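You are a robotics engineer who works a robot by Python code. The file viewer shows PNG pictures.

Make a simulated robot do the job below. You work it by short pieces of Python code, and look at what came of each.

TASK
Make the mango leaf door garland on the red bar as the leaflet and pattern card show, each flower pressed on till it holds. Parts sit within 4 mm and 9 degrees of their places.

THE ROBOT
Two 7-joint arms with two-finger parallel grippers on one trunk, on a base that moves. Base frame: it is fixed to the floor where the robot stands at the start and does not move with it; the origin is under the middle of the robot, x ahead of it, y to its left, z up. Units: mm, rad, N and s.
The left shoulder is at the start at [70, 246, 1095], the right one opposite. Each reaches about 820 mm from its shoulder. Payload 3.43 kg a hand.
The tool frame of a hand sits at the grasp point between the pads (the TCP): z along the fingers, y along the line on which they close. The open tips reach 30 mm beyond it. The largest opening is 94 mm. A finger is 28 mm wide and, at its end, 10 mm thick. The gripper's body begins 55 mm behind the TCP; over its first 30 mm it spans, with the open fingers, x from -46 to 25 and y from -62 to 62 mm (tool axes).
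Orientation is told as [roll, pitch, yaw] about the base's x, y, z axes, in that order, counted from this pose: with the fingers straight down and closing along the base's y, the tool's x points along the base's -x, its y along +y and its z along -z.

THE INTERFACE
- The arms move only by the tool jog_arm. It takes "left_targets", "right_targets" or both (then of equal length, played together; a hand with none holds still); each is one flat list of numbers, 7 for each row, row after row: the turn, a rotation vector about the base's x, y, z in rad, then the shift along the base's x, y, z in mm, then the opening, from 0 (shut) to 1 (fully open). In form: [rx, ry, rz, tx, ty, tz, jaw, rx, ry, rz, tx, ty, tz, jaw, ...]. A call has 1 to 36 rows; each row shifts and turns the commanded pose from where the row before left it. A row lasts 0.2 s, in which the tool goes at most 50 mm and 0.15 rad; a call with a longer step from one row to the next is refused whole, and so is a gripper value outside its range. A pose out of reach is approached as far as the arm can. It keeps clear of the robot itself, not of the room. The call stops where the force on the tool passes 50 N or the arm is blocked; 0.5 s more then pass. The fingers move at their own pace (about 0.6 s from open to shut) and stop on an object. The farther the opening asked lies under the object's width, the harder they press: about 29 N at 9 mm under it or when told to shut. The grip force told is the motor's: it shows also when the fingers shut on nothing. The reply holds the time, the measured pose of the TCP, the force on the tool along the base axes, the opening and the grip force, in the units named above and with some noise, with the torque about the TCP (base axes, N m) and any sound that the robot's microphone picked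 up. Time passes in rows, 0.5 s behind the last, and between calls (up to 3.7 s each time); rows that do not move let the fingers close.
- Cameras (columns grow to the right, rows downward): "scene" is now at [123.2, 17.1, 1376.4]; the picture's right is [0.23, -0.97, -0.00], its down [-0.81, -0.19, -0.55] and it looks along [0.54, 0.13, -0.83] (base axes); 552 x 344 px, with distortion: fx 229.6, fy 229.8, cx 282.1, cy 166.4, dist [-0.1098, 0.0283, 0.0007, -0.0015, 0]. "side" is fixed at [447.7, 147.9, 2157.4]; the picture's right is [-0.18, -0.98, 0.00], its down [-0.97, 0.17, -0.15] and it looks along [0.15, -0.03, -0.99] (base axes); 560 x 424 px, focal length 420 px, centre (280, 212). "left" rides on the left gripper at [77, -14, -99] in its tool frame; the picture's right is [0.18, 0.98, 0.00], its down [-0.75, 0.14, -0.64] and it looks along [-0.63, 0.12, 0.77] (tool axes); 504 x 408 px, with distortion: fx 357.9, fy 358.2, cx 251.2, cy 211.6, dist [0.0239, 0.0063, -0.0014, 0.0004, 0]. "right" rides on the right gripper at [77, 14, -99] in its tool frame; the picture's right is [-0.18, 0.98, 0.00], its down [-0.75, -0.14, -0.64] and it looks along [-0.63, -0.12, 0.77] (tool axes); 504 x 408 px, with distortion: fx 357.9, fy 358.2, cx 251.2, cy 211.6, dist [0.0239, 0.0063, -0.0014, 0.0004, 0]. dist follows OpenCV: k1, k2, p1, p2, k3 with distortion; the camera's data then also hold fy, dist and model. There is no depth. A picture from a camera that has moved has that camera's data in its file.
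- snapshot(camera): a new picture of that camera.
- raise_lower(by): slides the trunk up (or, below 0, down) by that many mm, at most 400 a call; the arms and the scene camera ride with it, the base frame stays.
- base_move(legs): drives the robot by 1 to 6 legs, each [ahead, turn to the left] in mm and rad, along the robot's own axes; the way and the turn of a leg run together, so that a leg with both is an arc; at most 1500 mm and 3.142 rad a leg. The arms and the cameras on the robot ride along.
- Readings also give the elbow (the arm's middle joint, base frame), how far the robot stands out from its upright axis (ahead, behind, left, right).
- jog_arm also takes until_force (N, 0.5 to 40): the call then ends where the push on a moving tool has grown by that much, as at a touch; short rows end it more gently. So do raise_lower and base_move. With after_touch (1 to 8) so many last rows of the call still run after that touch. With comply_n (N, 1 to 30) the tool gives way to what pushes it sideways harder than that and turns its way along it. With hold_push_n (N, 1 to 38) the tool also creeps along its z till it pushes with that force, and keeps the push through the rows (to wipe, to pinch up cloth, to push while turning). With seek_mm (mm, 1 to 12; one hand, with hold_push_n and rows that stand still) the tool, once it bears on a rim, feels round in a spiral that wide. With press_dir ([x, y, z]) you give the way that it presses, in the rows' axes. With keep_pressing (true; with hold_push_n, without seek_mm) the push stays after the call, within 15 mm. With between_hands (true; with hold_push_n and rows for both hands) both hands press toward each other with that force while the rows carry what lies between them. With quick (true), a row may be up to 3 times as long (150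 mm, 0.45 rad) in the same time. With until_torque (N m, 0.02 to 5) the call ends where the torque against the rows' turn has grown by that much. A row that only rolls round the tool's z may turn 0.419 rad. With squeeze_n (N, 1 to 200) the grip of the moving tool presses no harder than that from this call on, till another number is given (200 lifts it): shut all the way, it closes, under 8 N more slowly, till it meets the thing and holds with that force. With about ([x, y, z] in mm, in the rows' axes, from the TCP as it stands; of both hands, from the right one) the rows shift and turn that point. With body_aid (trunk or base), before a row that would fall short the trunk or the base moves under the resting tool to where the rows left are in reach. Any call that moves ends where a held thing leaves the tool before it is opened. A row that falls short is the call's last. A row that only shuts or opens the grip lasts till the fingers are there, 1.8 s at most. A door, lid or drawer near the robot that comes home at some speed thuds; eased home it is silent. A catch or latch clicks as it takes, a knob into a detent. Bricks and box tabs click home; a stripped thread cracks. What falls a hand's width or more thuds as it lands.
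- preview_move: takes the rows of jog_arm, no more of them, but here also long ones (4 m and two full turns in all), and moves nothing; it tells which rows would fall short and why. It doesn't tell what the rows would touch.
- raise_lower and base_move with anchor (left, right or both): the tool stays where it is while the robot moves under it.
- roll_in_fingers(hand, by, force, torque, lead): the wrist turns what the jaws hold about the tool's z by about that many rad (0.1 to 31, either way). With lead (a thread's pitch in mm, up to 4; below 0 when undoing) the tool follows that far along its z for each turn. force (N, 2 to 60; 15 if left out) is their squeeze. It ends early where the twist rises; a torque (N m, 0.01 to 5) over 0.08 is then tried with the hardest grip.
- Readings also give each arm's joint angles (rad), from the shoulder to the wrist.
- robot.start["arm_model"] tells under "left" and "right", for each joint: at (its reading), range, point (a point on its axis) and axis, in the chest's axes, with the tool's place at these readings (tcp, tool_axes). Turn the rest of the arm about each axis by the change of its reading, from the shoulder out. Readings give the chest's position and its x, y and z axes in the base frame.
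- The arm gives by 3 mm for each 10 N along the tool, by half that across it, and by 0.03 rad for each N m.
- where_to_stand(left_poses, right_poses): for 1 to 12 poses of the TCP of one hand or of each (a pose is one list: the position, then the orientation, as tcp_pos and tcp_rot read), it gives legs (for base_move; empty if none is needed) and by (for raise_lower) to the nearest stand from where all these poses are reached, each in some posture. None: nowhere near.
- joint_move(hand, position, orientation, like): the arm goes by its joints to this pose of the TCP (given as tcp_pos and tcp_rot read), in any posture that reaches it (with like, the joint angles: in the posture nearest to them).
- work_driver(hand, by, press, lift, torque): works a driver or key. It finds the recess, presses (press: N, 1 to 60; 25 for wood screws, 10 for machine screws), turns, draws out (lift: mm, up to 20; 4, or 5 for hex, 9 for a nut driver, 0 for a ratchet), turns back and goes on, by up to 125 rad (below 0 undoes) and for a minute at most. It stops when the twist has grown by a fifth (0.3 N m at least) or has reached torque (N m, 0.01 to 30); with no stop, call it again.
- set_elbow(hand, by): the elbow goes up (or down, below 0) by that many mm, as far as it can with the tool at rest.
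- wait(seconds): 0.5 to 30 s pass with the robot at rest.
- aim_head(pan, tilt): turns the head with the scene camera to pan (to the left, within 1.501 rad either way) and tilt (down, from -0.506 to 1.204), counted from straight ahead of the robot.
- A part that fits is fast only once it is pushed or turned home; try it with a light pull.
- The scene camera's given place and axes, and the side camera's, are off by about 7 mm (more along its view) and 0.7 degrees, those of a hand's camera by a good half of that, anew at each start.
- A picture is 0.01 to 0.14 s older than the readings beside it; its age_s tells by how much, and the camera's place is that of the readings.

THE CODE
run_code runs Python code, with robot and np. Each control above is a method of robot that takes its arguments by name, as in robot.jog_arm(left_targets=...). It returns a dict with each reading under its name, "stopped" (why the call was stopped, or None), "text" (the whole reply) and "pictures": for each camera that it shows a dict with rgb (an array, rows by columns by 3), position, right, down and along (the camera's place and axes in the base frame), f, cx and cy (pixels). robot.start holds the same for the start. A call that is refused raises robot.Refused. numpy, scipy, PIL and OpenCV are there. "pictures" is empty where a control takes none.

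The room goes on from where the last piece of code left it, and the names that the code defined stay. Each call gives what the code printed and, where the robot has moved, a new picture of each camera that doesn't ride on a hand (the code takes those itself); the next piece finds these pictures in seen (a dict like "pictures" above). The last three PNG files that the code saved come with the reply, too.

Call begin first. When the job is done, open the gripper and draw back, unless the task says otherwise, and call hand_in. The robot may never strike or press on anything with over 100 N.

Request:
begin()

```text
The code runs in /workdir/runs/start0.
time: 0.0
left_tcp_pos: [492.1, 212.2, 1120.4]
left_tcp_rot: [-0.001, -0.001, 0.001]
left_force: [0.5, 0.7, 0.7]
left_moment: [0.0, 0.01, -0.01]
left_grip_width: 94.2
left_grip_force: 0.0
left_joint angles: [2.695, 0.548, 0.667, 1.618, -0.134, -1.792, 1.147]
left_elbow: [202.2, 381.2, 1316.5]
right_tcp_pos: [313.6, -520.5, 1097.7]
right_tcp_rot: [0.001, 0.0, 0.001]
right_force: [0.3, -0.4, 0.1]
right_moment: [-0.06, 0.0, -0.01]
right_grip_width: 93.8
right_grip_force: 0.1
right_joint angles: [2.838, -0.155, -1.056, 1.894, 0.789, -1.48, -0.719]
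right_elbow: [173.1, -226.3, 1366.2]
trunk travel left (down, up): [-675.0, 165.0]
robot x, y, heading: [-0.3, 0.0, -0.0]
stands out: [549.0, 272.0, 461.0, 582.0]
chest position: [-0.1, 0.3, 1094.8]
chest axes: [[1.0, 0.0, -0.0001], [0.0, 1.0, 0.0], [0.0001, 0.0, 1.0]]
head pan, tilt: [0.23, 0.986]
at 0 s; pictures: scene, side
```

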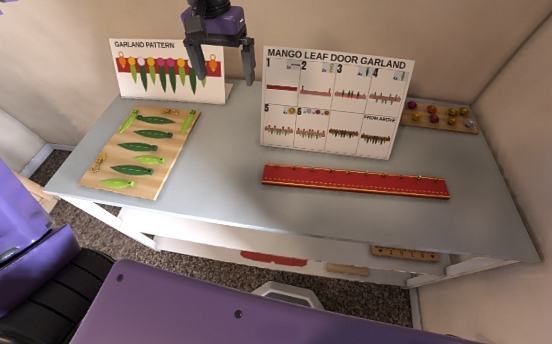

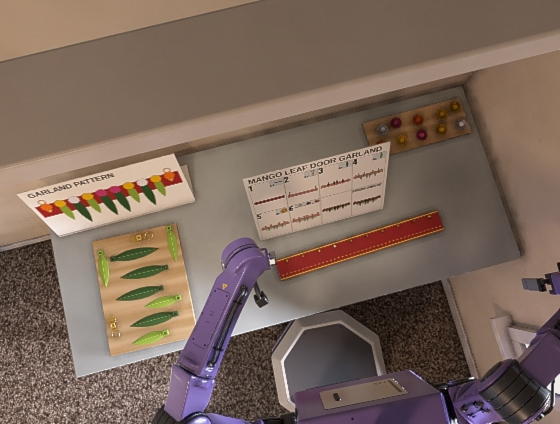

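```python
from PIL import Image
import cv2
print(robot.start.keys())
print(robot.start["arm_model"])
def save(p,name,s=1,crop=None):
    a=p['rgb'] if isinstance(p,dict) else p
    if crop is not None: a=a[crop[1]:crop[3],crop[0]:crop[2]]
    im=Image.fromarray(np.asarray(a).astype(np.uint8))
    if s!=1: im=im.resize((int(im.width*s),int(im.height*s)),Image.LANCZOS)
    im.save(name)
r=robot.snapshot(camera='left'); print(r['text']); pl=r['pictures']['left']; print({k:v for k,v in pl.items() if k!='rgb'})
save(pl,'l.png',2)
r=robot.snapshot(camera='right'); pr=r['pictures']['right']; save(pr,'r.png',2)
save(robot.start['pictures']['scene'],'s.png',3)
```

```text
dict_keys(['stopped', 'text', 'time', 'left_tcp_pos', 'left_tcp_rot', 'left_force', 'left_moment', 'left_grip_width', 'left_grip_force', 'left_joint angles', 'left_elbow', 'right_tcp_pos', 'right_tcp_rot', 'right_force', 'right_moment', 'right_grip_width', 'right_grip_force', 'right_joint angles', 'right_elbow', 'trunk travel left (down, up)', 'robot x, y, heading', 'stands out', 'chest position', 'chest axes', 'head pan, tilt', 'pictures', 'arm_model'])
{'left': {'at': [2.69479, 0.54786, 0.66672, 1.61775, -0.13456, -1.79193, 1.14616], 'range': [[-1.15192, 2.96706], [-0.40143, 2.56563], [-2.56563, 2.56563], [0.03491, 2.51327], [-2.86234, 2.86234], [-2.86234, 2.86234], [-3.00197, 3.00197]], 'point': [[69.9, 177.1, 0.1], [69.9, 246.3, 0.1], [101.9, 291.6, 66.9], [201.8, 381.5, 221.5], [302.7, 337.1, 235.1], [491.4, 211.6, 215.8], [491.5, 211.6, 160.8]], 'axis': [[0.0, -1.0, 0.0], [-0.9018, 0.0, 0.4321], [-0.3688, -0.5209, -0.7698], [0.3808, 0.6709, -0.6363], [-0.8296, 0.5518, 0.0852], [-0.7891, -0.3572, 0.4996], [-0.0007, 0.0, 1.0]], 'slides': [False, False, False, False, False, False, False], 'tcp': [491.5, 211.6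, 25.8], 'tool_axes': [[-1.0, -0.0007, -0.0007], [-0.0007, 1.0, 0.0], [0.0007, 0.0, -1.0]]}, 'right': {'at': [2.83738, -0.15603, -1.05592, 1.89421, 0.78854, -1.48004, -0.71977], 'range': [[-1.15192, 2.96706], [-0.40143, 2.56563], [-2.56563, 2.56563], [0.03491, 2.51327], [-2.86234, 2.86234], [-2.86234, 2.86234], [-3.00197, 3.00197]], 'point': [[69.9, -177.0, 0.1], [69.9, -246.2, 0.1], [95.6, -232.7, 82.0], [170.6, -226.7, 272.4], [225.5, -323.0, 264.9], [314.2, -519.7, 192.8], [314.2, -519.7, 137.8]], 'axis': [[0.0, -1.0, 0.0], [0.9541, 0.0, -0.2994], [0.2957, 0.1554, 0.9426], [0.8075, 0.4865, -0.3336], [0.3899, -0.8646, -0.317], [-0.5697, -0.6521, -0.5003], [0.0011, -0.0008, -1.0]], 'slides': [False, False, False, False, False, False, False], 'tcp': [314.4, -519.8, 2.8], 'tool_axes': [[-1.0, -0.0009, -0.0011], [-0.0008, 1.0, -0.0008], [0.0011, -0.0008, -1.0]]}}
taken
{'position': array([ 414.3,  199.2, 1220.2]), 'right': array([-1.853e-01,  9.827e-01,  7.000e-04]), 'down': array([0.753 , 0.1416, 0.6426]), 'along': array([ 0.6314,  0.1197, -0.7662]), 'f': 357.9, 'cx': 251.2, 'cy': 211.6, 'fy': 358.2, 'dist': array([ 0.0239,  0.0063, -0.0014,  0.0004,  0.    ]), 'model': 'radial', 'age_s': 0.034}
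at 0 s; pictures: l.png, r.png, s.png
```

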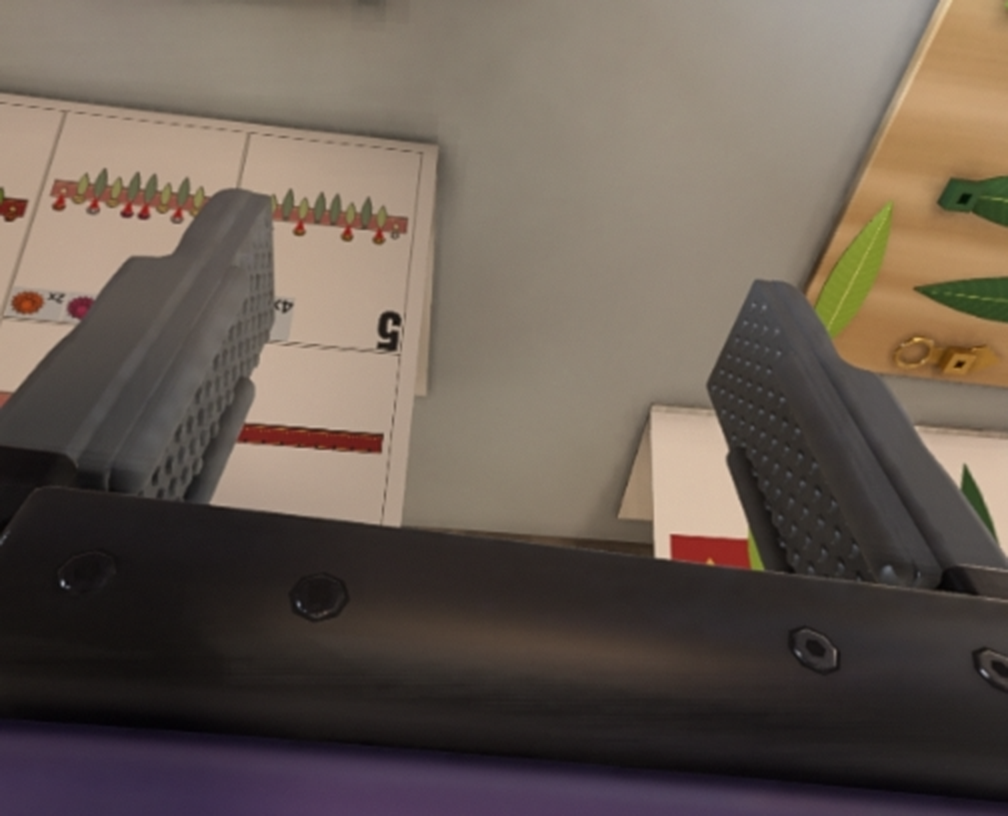

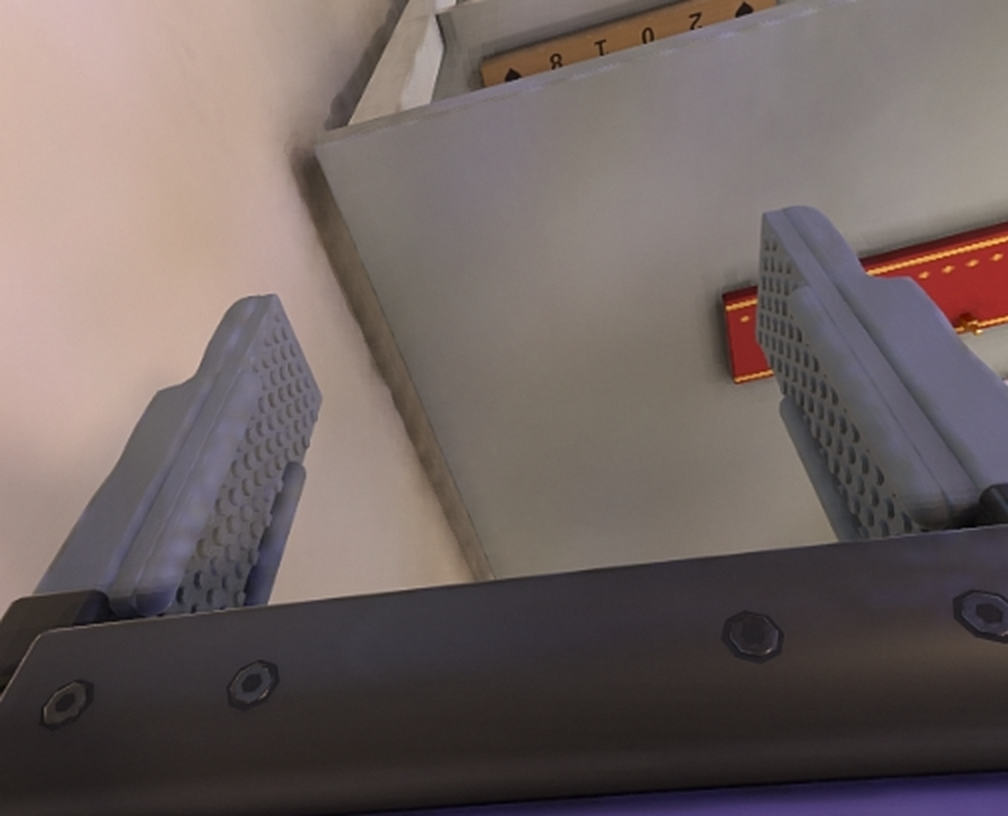

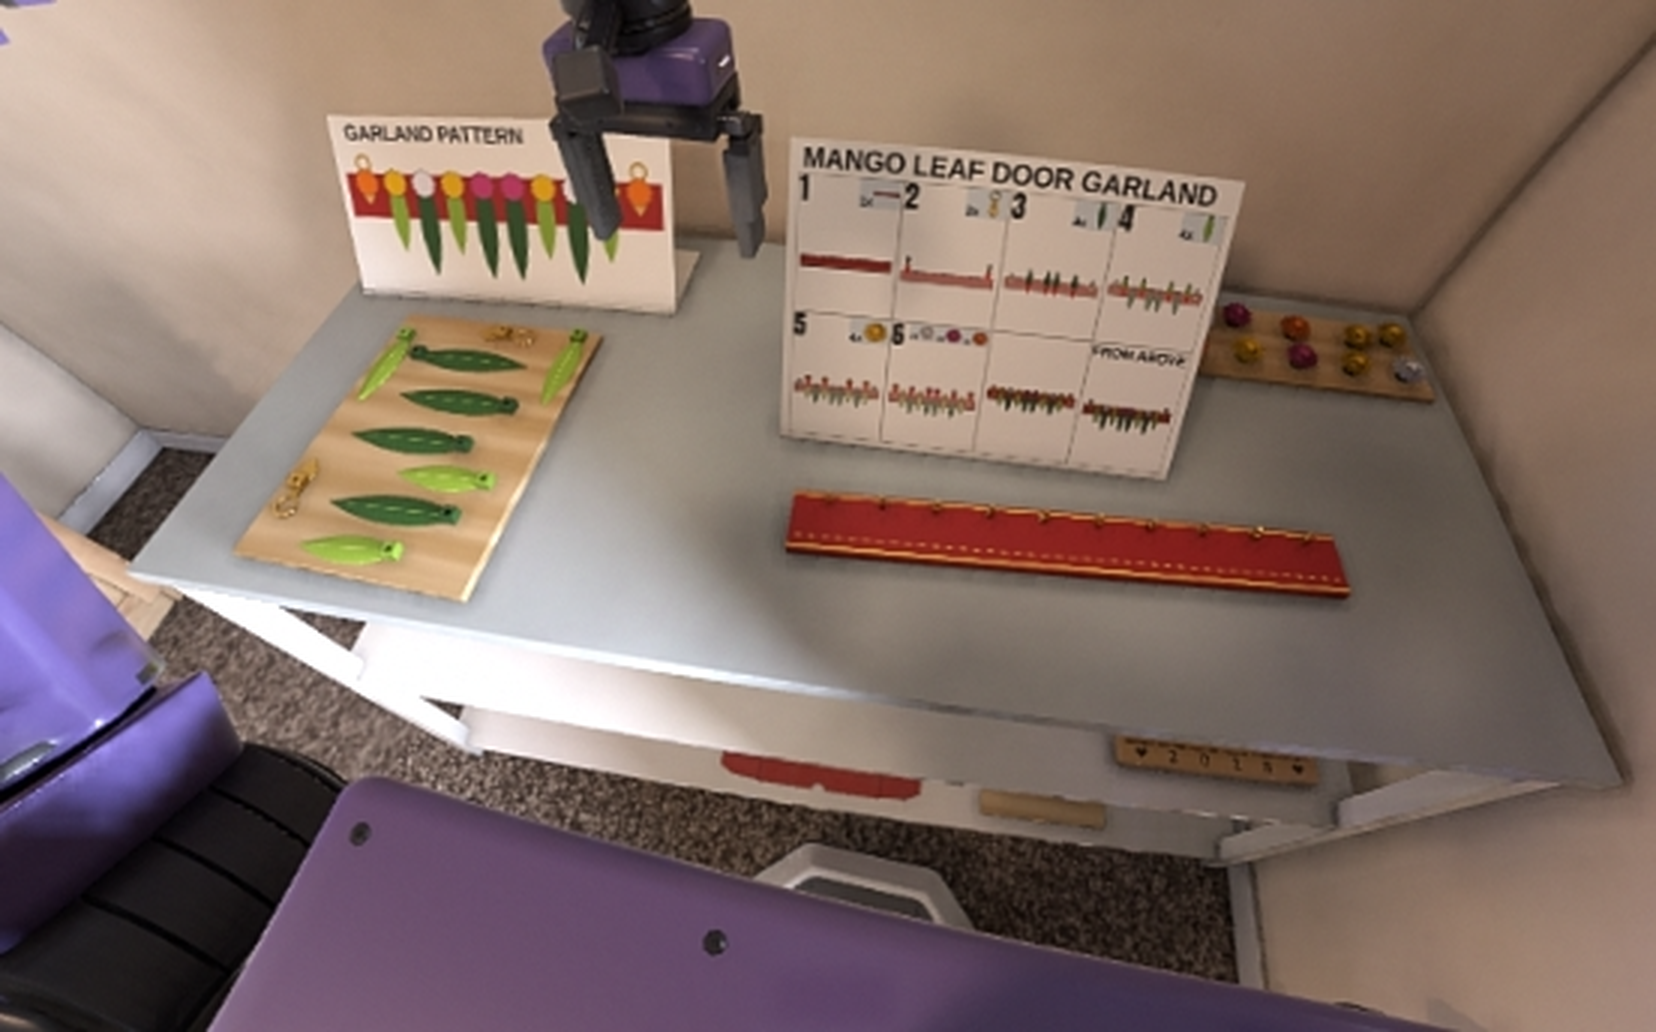

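```python
from scipy.spatial.transform import Rotation as Rot
def K_(p):
    return np.array([[p['f'],0,p['cx']],[0,p.get('fy',p['f']),p['cy']],[0,0,1.]]), np.array(p.get('dist',np.zeros(5)),float)
def Rc(p): 
    M=np.array([p['right'],p['down'],p['along']],float); U,S,Vt=np.linalg.svd(M); return U@Vt
def ray(p,u,v):
    K,d=K_(p)
    n=cv2.undistortPointsIter(np.array([[[u,v]]],float),K,d,None,None,(cv2.TERM_CRITERIA_COUNT|cv2.TERM_CRITERIA_EPS,50,1e-9))[0,0]
    r=Rc(p).T@np.array([n[0],n[1],1.]); return np.array(p['position'],float), r/np.linalg.norm(r)
def onz(p,u,v,z):
    o,r=ray(p,u,v); return o+r*(z-o[2])/r[2]
def proj(p,P):
    K,d=K_(p); P=np.atleast_2d(np.array(P,float))
    Q=(P-np.array(p['position']))@Rc(p).T
    return cv2.projectPoints(Q,np.zeros(3),np.zeros(3),K,d)[0][:,0]
def tri(obs):
    A=np.zeros((3,3));b=np.zeros(3);rs=[]
    for p,u,v in obs:
        o,r=ray(p,u,v);M=np.eye(3)-np.outer(r,r);A+=M;b+=M@o;rs.append((o,M))
    X=np.linalg.solve(A,b); return X,[round(float(np.linalg.norm(M@(X-o))),1) for o,M in rs]
np.set_printoptions(precision=2,suppress=True,linewidth=150)
S0=robot.start['pictures']['scene'];D0=robot.start['pictures']['side']
print({k:v for k,v in S0.items() if k!='rgb'})
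for n,a,b in [('bar near right',(1349/3,595/3),(443,230)),('bar near left',(786/3,550/3),(281,280)),('table near left',(130/3,572/3),(77,377)),('table near right',(1622/3,783/3),(522,259)),('leaflet TL',(792/3,138/3),(243,179)),('leaflet TR',(1245/3,182/3),(390,142)),('leaflet BL',(781/3,434/3),(260,240)),('leaflet BR',(1167/3,479/3),(383,209)),('card TL',(328/3,115/3),(17,194)),('card BL',(364/3,293/3),(59,236)),('card BR',(676/3,313/3),(194,202)),('board NL',(235/3,553/3),(111,355)),('board FR',(603/3,335/3),(177,222)),('fl board NR',(1434/3,401/3),(471,133)),('table far right',(1410/3,313/3),(463,86))]:
    print(n,*tri([(S0,*a),(D0,*b)]))
save(D0,'d.png',3)
```

```text
{'position': array([ 123.2,   17.1, 1376.4]), 'right': array([ 0.23, -0.97, -0.  ]), 'down': array([-0.81, -0.19, -0.55]), 'along': array([ 0.54,  0.13, -0.83]), 'f': 229.6, 'cx': 282.1, 'cy': 166.4, 'fy': 229.8, 'dist': array([-0.11,  0.03,  0.  , -0.  ,  0.  ]), 'model': 'radial', 'age_s': 0.021}
bar near right [ 505.4  -405.33  789.05] [0.0, 0.0]
bar near left [438.07 149.3  776.9 ] [3.5, 3.5]
table near left [250.49 834.81 770.52] [5.4, 5.4]
table near right [ 369.38 -637.15  782.76] [2.2, 2.2]
leaflet TL [ 725.08  205.4  1041.07] [5.2, 5.2]
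leaflet TR [ 758.41 -211.5  1044.27] [4.0, 4.0]
leaflet BL [578.12 194.81 778.22] [3.9, 3.9]
leaflet BR [ 608.97 -225.85  784.96] [1.8, 1.8]
card TL [811.49 856.13 971.06] [5.5, 5.5]
card BL [706.19 852.33 767.06] [7.3, 7.3]
card BR [743.89 388.82 773.82] [1.5, 1.5]
board NL [298.05 718.79 779.76] [6.6, 6.6]
board FR [682.96 457.37 779.26] [6.8, 6.8]
fl board NR [ 813.55 -575.27  786.07] [3.3, 3.3]
table far right [ 984.02 -588.37  785.69] [4.6, 4.6]
at 0 s; pictures: d.png
```

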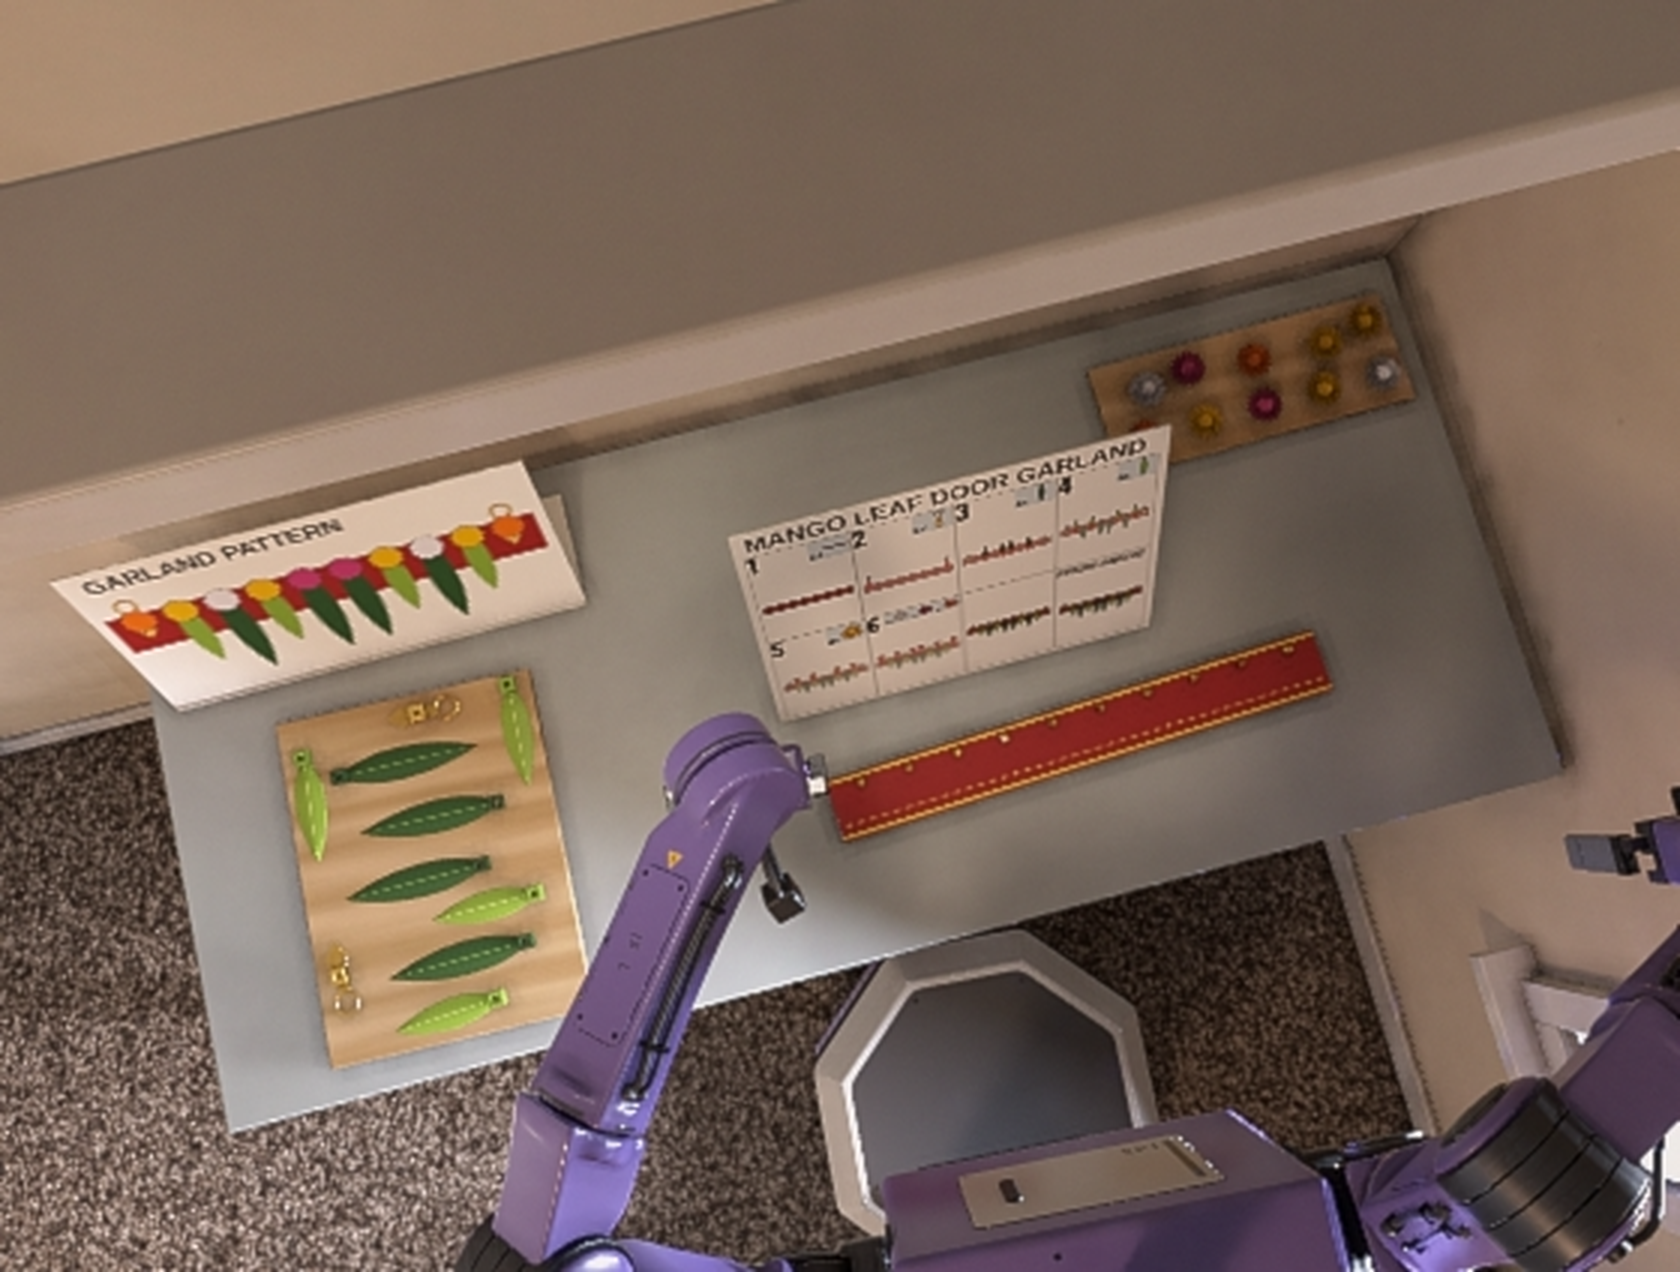

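```python
R0=np.diag([-1.,1,-1])
def Rof(rpy): return Rot.from_euler('xyz',rpy).as_matrix()@R0
def rpyof(R): return Rot.from_matrix(R@R0).as_euler('xyz')
ST={'r':robot.start}
def upd(r):
    if 'left_tcp_pos' in r or 'right_tcp_pos' in r:
        d=dict(ST['r']); d.update(r); ST['r']=d
    return r
def pose(h): 
    r=ST['r']; return np.array(r[h+'_tcp_pos'],float),Rof(r[h+'_tcp_rot'])
JAW={'left':1.0,'right':1.0}
def rows_to(h,P,R,jaw=None,step=40,astep=0.13,frm=None):
    p,Rn=pose(h) if frm is None else frm
    if jaw is None: jaw=JAW[h]
    d=np.array(P,float)-p; rv=Rot.from_matrix(R@Rn.T).as_rotvec()
    n=int(max(1,np.ceil(np.linalg.norm(d)/step),np.ceil(np.linalg.norm(rv)/astep)))
    return [list(rv/n)+list(d/n)+[jaw] for i in range(n)]
def flat(rows): return [float(x) for r in rows for x in r]
def brief(r,h):
    print(h,'t',r['time'],'pos',np.array(r[h+'_tcp_pos']),'rot',r[h+'_tcp_rot'],'F',r[h+'_force'],'w',r[h+'_grip_width'],'gf',r[h+'_grip_force'],'stop',r['stopped'])
def jog(h,rows,q=False,**kw):
    r=None
    for i in range(0,len(rows),36):
        r=upd(robot.jog_arm(**{h+'_targets':flat(rows[i:i+36])},**kw)); JAW[h]=rows[min(i+35,len(rows)-1)][6]
        if r['stopped']: break
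    if not q or r['stopped']: brief(r,h)
    for l in r['text'].split('\n'):
        if 'sound' in l.lower() or 'heard' in l.lower() or 'click' in l.lower() or 'short' in l.lower(): print('   >>',l)
    return r
def go(h,P,rpy=None,jaw=None,step=40,astep=0.13,q=False,**kw):
    R=pose(h)[1] if rpy is None else (Rof(rpy) if np.ndim(rpy)==1 else rpy)
    return jog(h,rows_to(h,P,R,jaw,step,astep),q=q,**kw)
def prev(h,poses):
    rows=[];frm=pose(h)
    for P,rpy in poses:
        R=Rof(rpy) if np.ndim(rpy)==1 else rpy
        rows+=rows_to(h,P,R,frm=frm,step=100,astep=0.4);frm=(np.array(P,float),R)
    r=robot.preview_move(**{h+'_targets':flat(rows)}); print(len(rows),'rows:',r['text']); return r
def snap(c):
    r=robot.snapshot(camera=c); p=r['pictures'][c]
    if c in('left','right'): p['tcp']=pose(c)
    return p
def up(p,name,s=2,crop=None):
    a=p['rgb'][::-1,::-1]; save(a,name,s,crop)
prev('left',[([520,130,1030],[0,-0.55,0.08])])
```

```text
2 rows: every row is in reach
at 0 s; pictures: scene, side
```

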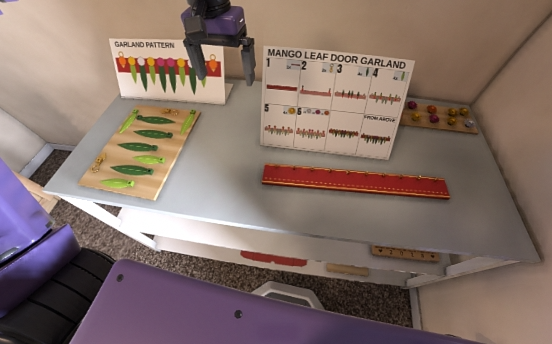

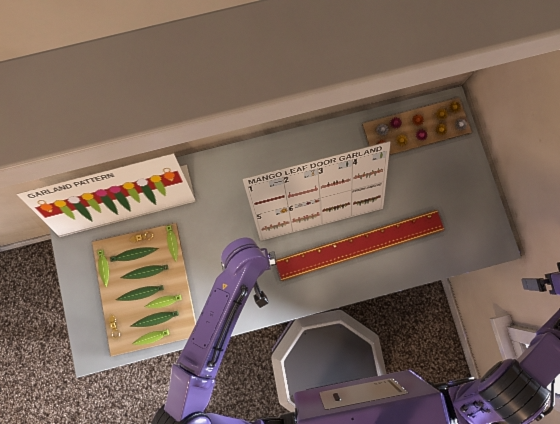

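```python
r=go('left',[580,110,1050],[0,-0.55,0.08]); print(r['text'])
p=snap('left'); up(p,'l.png',3)
```

```text
left t 1.6 pos [ 578.2  107.9 1049. ] rot [0.0, -0.548, 0.075] F [-0.1, 0.0, -0.5] w 94.2 gf 0.2 stop None
time: 1.6
left_tcp_pos: [578.2, 107.9, 1049.0]
left_tcp_rot: [0.0, -0.548, 0.075]
left_force: [-0.1, 0.0, -0.5]
left_moment: [-0.05, -0.02, -0.01]
left_grip_width: 94.2
left_grip_force: 0.2
left_joint angles: [2.59, 0.269, 0.663, 1.733, -0.86, -0.984, 1.398]
left_elbow: [238.3, 304.7, 1324.5]
right_tcp_pos: [313.8, -520.5, 1097.5]
right_tcp_rot: [0.001, 0.0, 0.003]
right_force: [0.4, -0.3, 0.8]
right_moment: [0.01, 0.02, -0.01]
right_grip_width: 93.8
right_grip_force: 0.1
right_joint angles: [2.836, -0.155, -1.056, 1.895, 0.789, -1.478, -0.721]
right_elbow: [172.2, -228.9, 1369.8]
left joints allow a turn about the tool's z of: [4.712, -2.443]
trunk travel left (down, up): [-675.0, 165.0]
robot x, y, heading: [-0.3, 0.0, -0.0]
stands out: [610.0, 272.0, 377.0, 582.0]
chest position: [-0.1, 0.3, 1095.2]
chest axes: [[1.0, 0.0, -0.0001], [0.0, 1.0, 0.0], [0.0001, 0.0, 1.0]]
head pan, tilt: [0.23, 0.986]
at 2 s; pictures: scene, side, l.png
```

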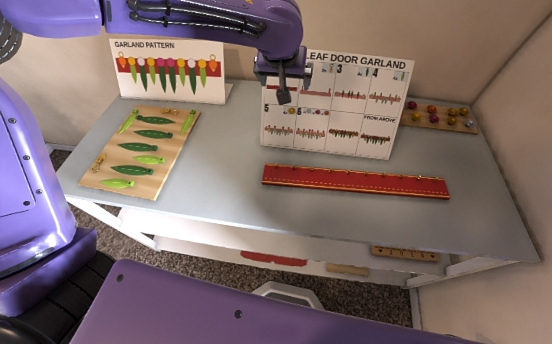

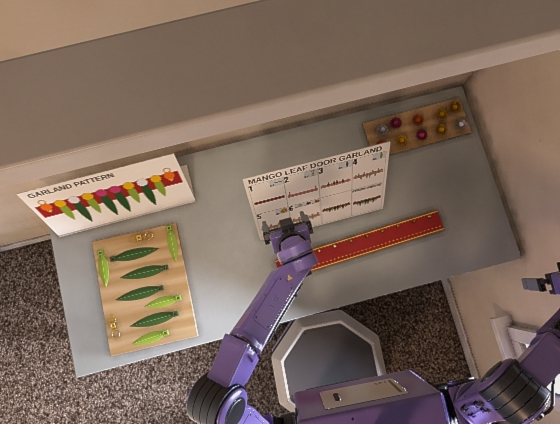

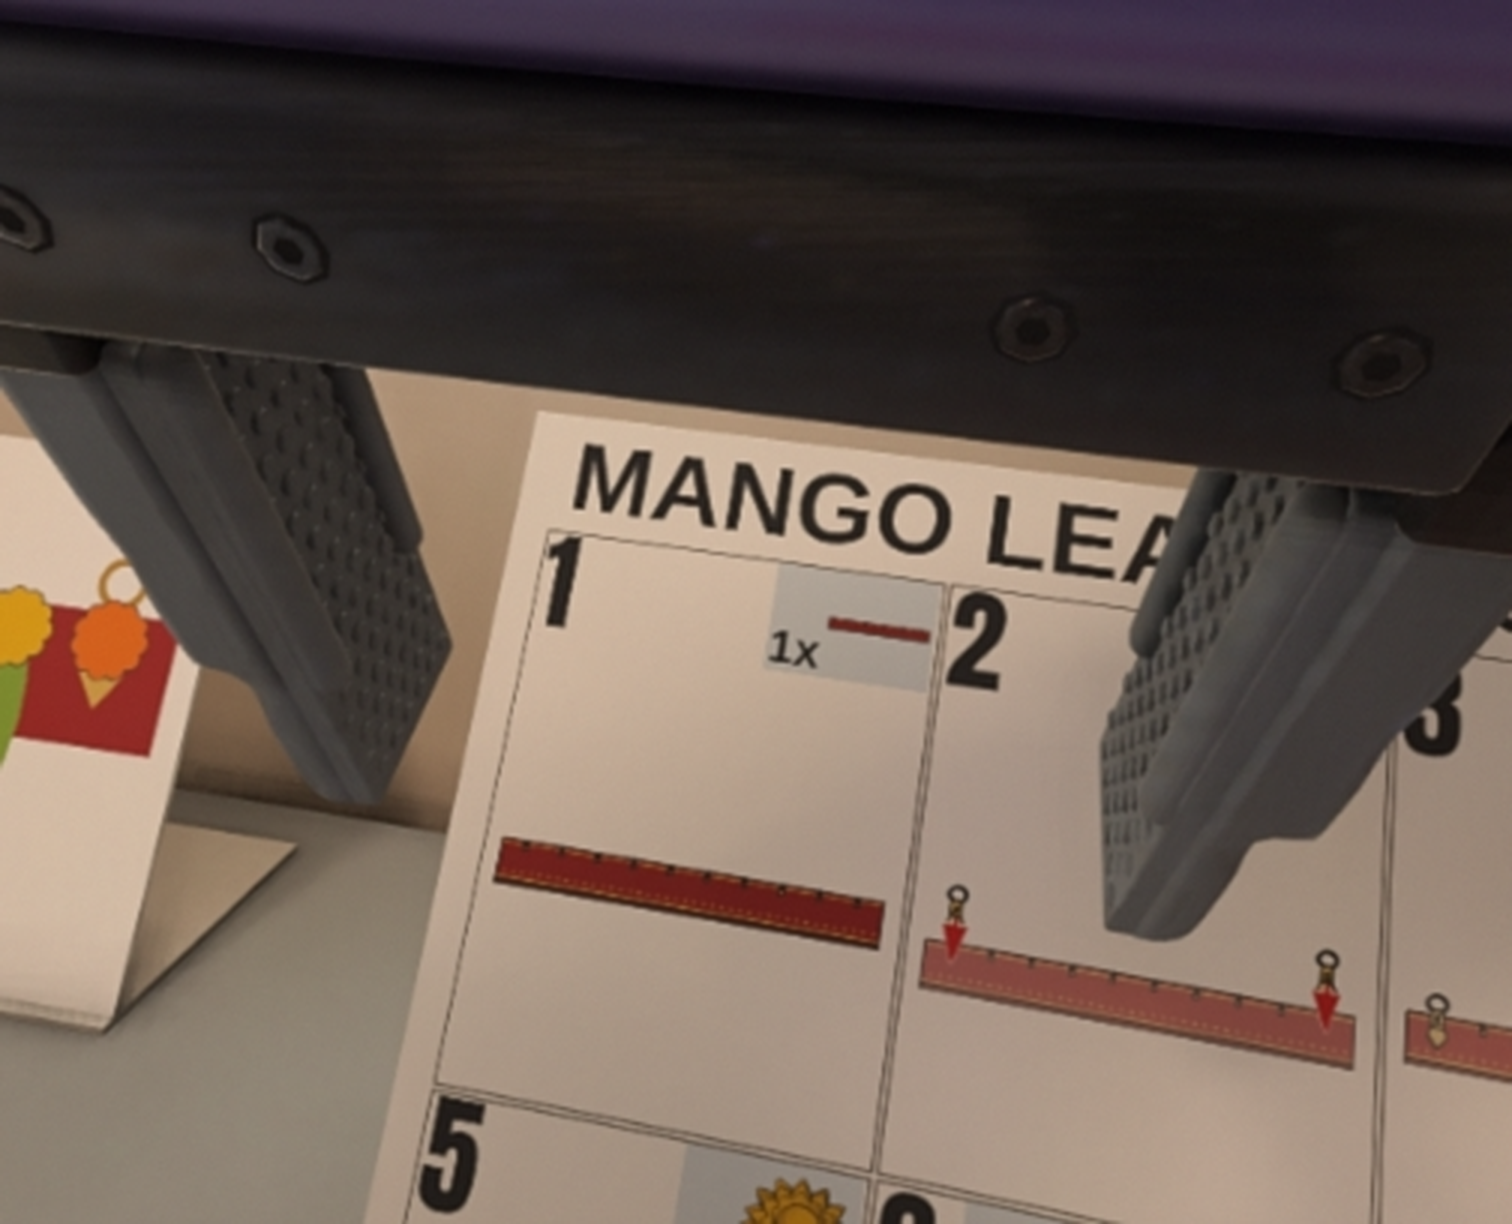

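```python
LF=[]
for i,(P) in enumerate([[610,20,1035],[618,-70,1035],[626,-170,1035]]):
    r=go('left',P,[0,-0.55,0.08])
    p=snap('left');LF.append(p); up(p,f'l{i}.png',4,(60,130,440,408))
```

```text
left t 2.8 pos [ 611.6   22.1 1035.5] rot [0.002, -0.549, 0.087] F [0.4, -0.3, 0.2] w 94.2 gf 0.0 stop None
left t 4.1 pos [ 619.   -69.5 1034.2] rot [0.0, -0.556, 0.078] F [0.2, 0.8, 0.9] w 94.2 gf 0.0 stop None
left t 5.9 pos [ 625.7 -138.6 1035.6] rot [0.0, -0.55, 0.08] F [-0.3, 0.2, 0.7] w 94.2 gf 0.1 stop None
   >> left hand out of reach, approached as far as the arm can: row 3 (row 3: joint 2 at its end (1 is at the shoulder); short by 32.0 mm and 0.0 rad)
at 6 s; pictures: scene, side, l0.png, l1.png, l2.png
```

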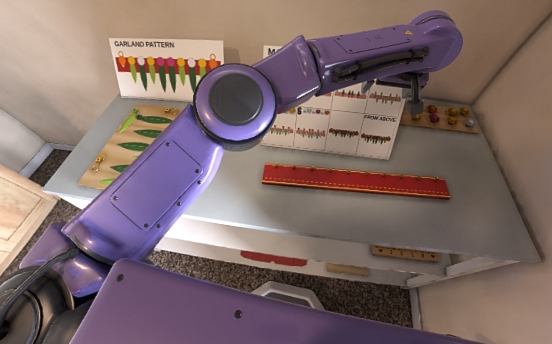

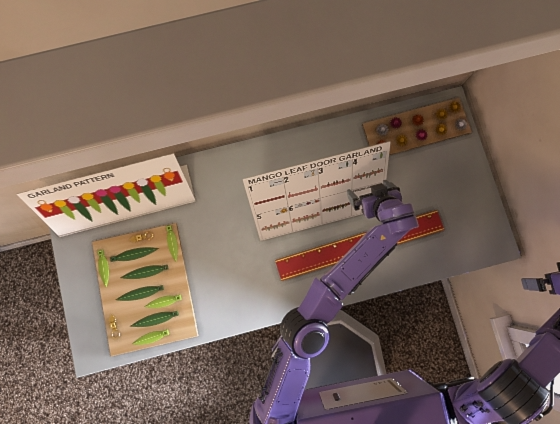

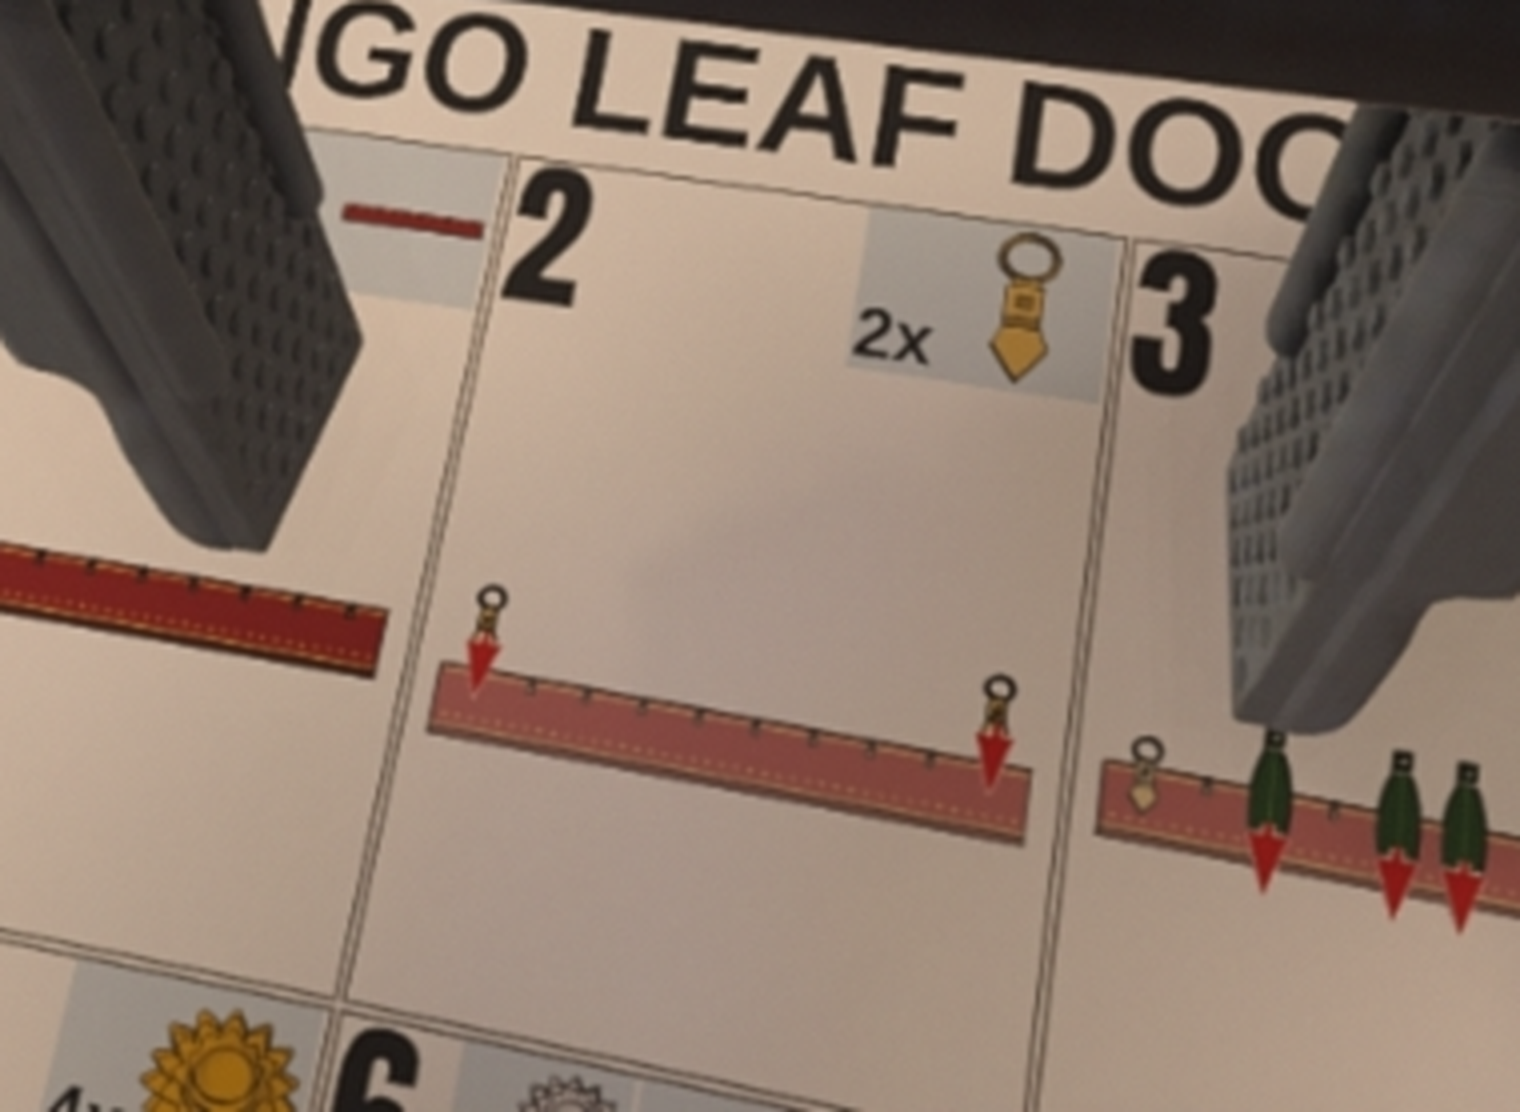

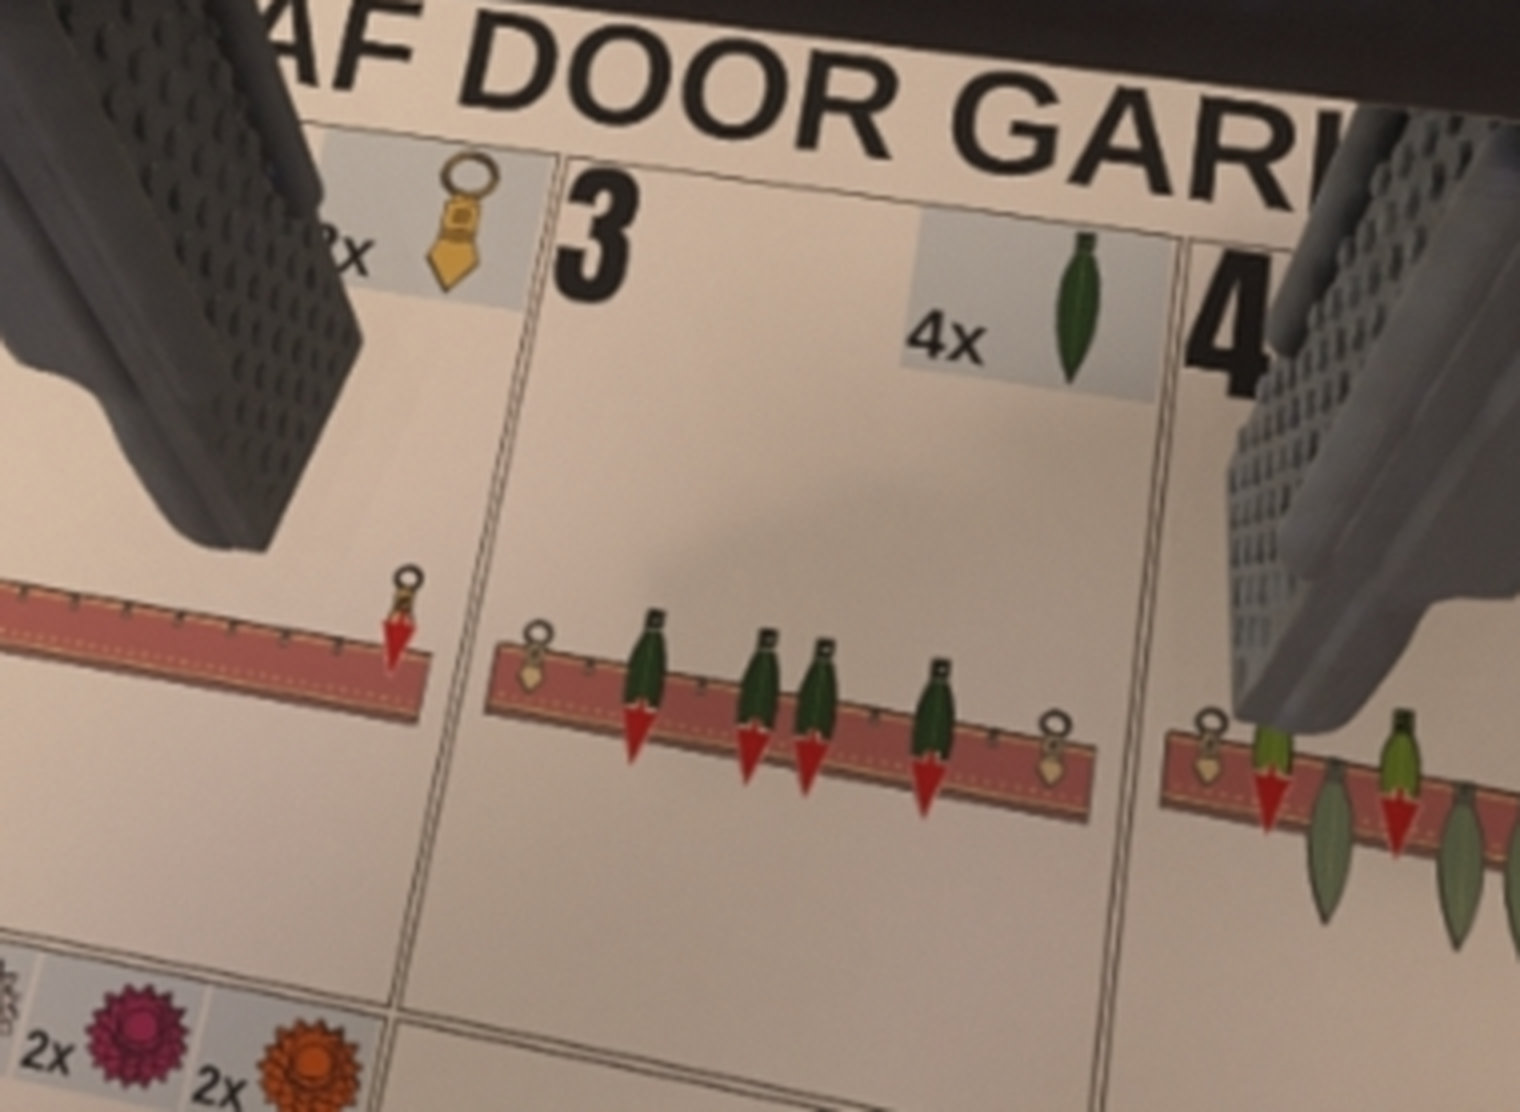

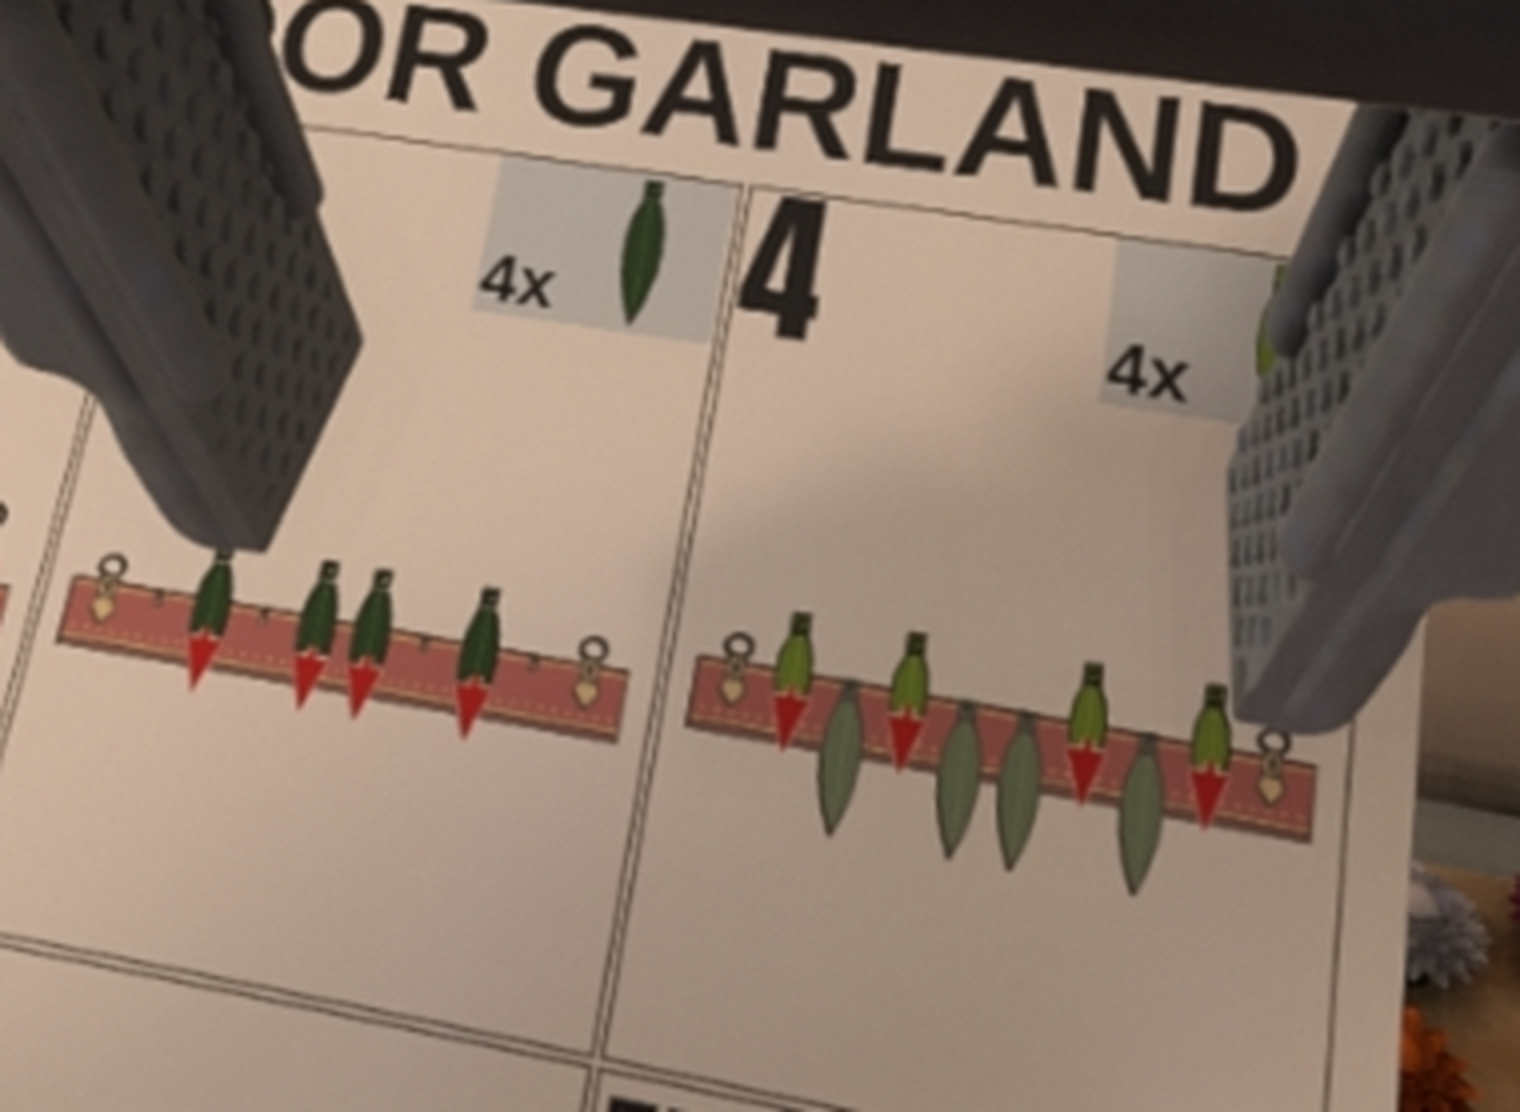

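```python
for i,(P) in enumerate([[555,-135,925],[540,20,920],[533,110,920]]):
    r=go('left',P,[0,-0.55,0.08])
    p=snap('left');LF.append(p); up(p,f'l{i}.png',4,(60,130,440,408))
```

```text
left t 7.3 pos [ 551.6 -134.3  924.7] rot [-0.002, -0.552, 0.081] F [-0.8, 0.6, 0.1] w 94.2 gf 0.1 stop None
left t 8.7 pos [539.3  18.9 917.8] rot [-0.003, -0.551, 0.079] F [-0.1, 0.1, -0.1] w 94.2 gf 0.0 stop None
left t 9.8 pos [533.8 110.8 922. ] rot [-0.001, -0.551, 0.079] F [-0.8, -1.0, -0.2] w 94.2 gf 0.0 stop None
at 10 s; pictures: scene, side, l0.png, l1.png, l2.png
```

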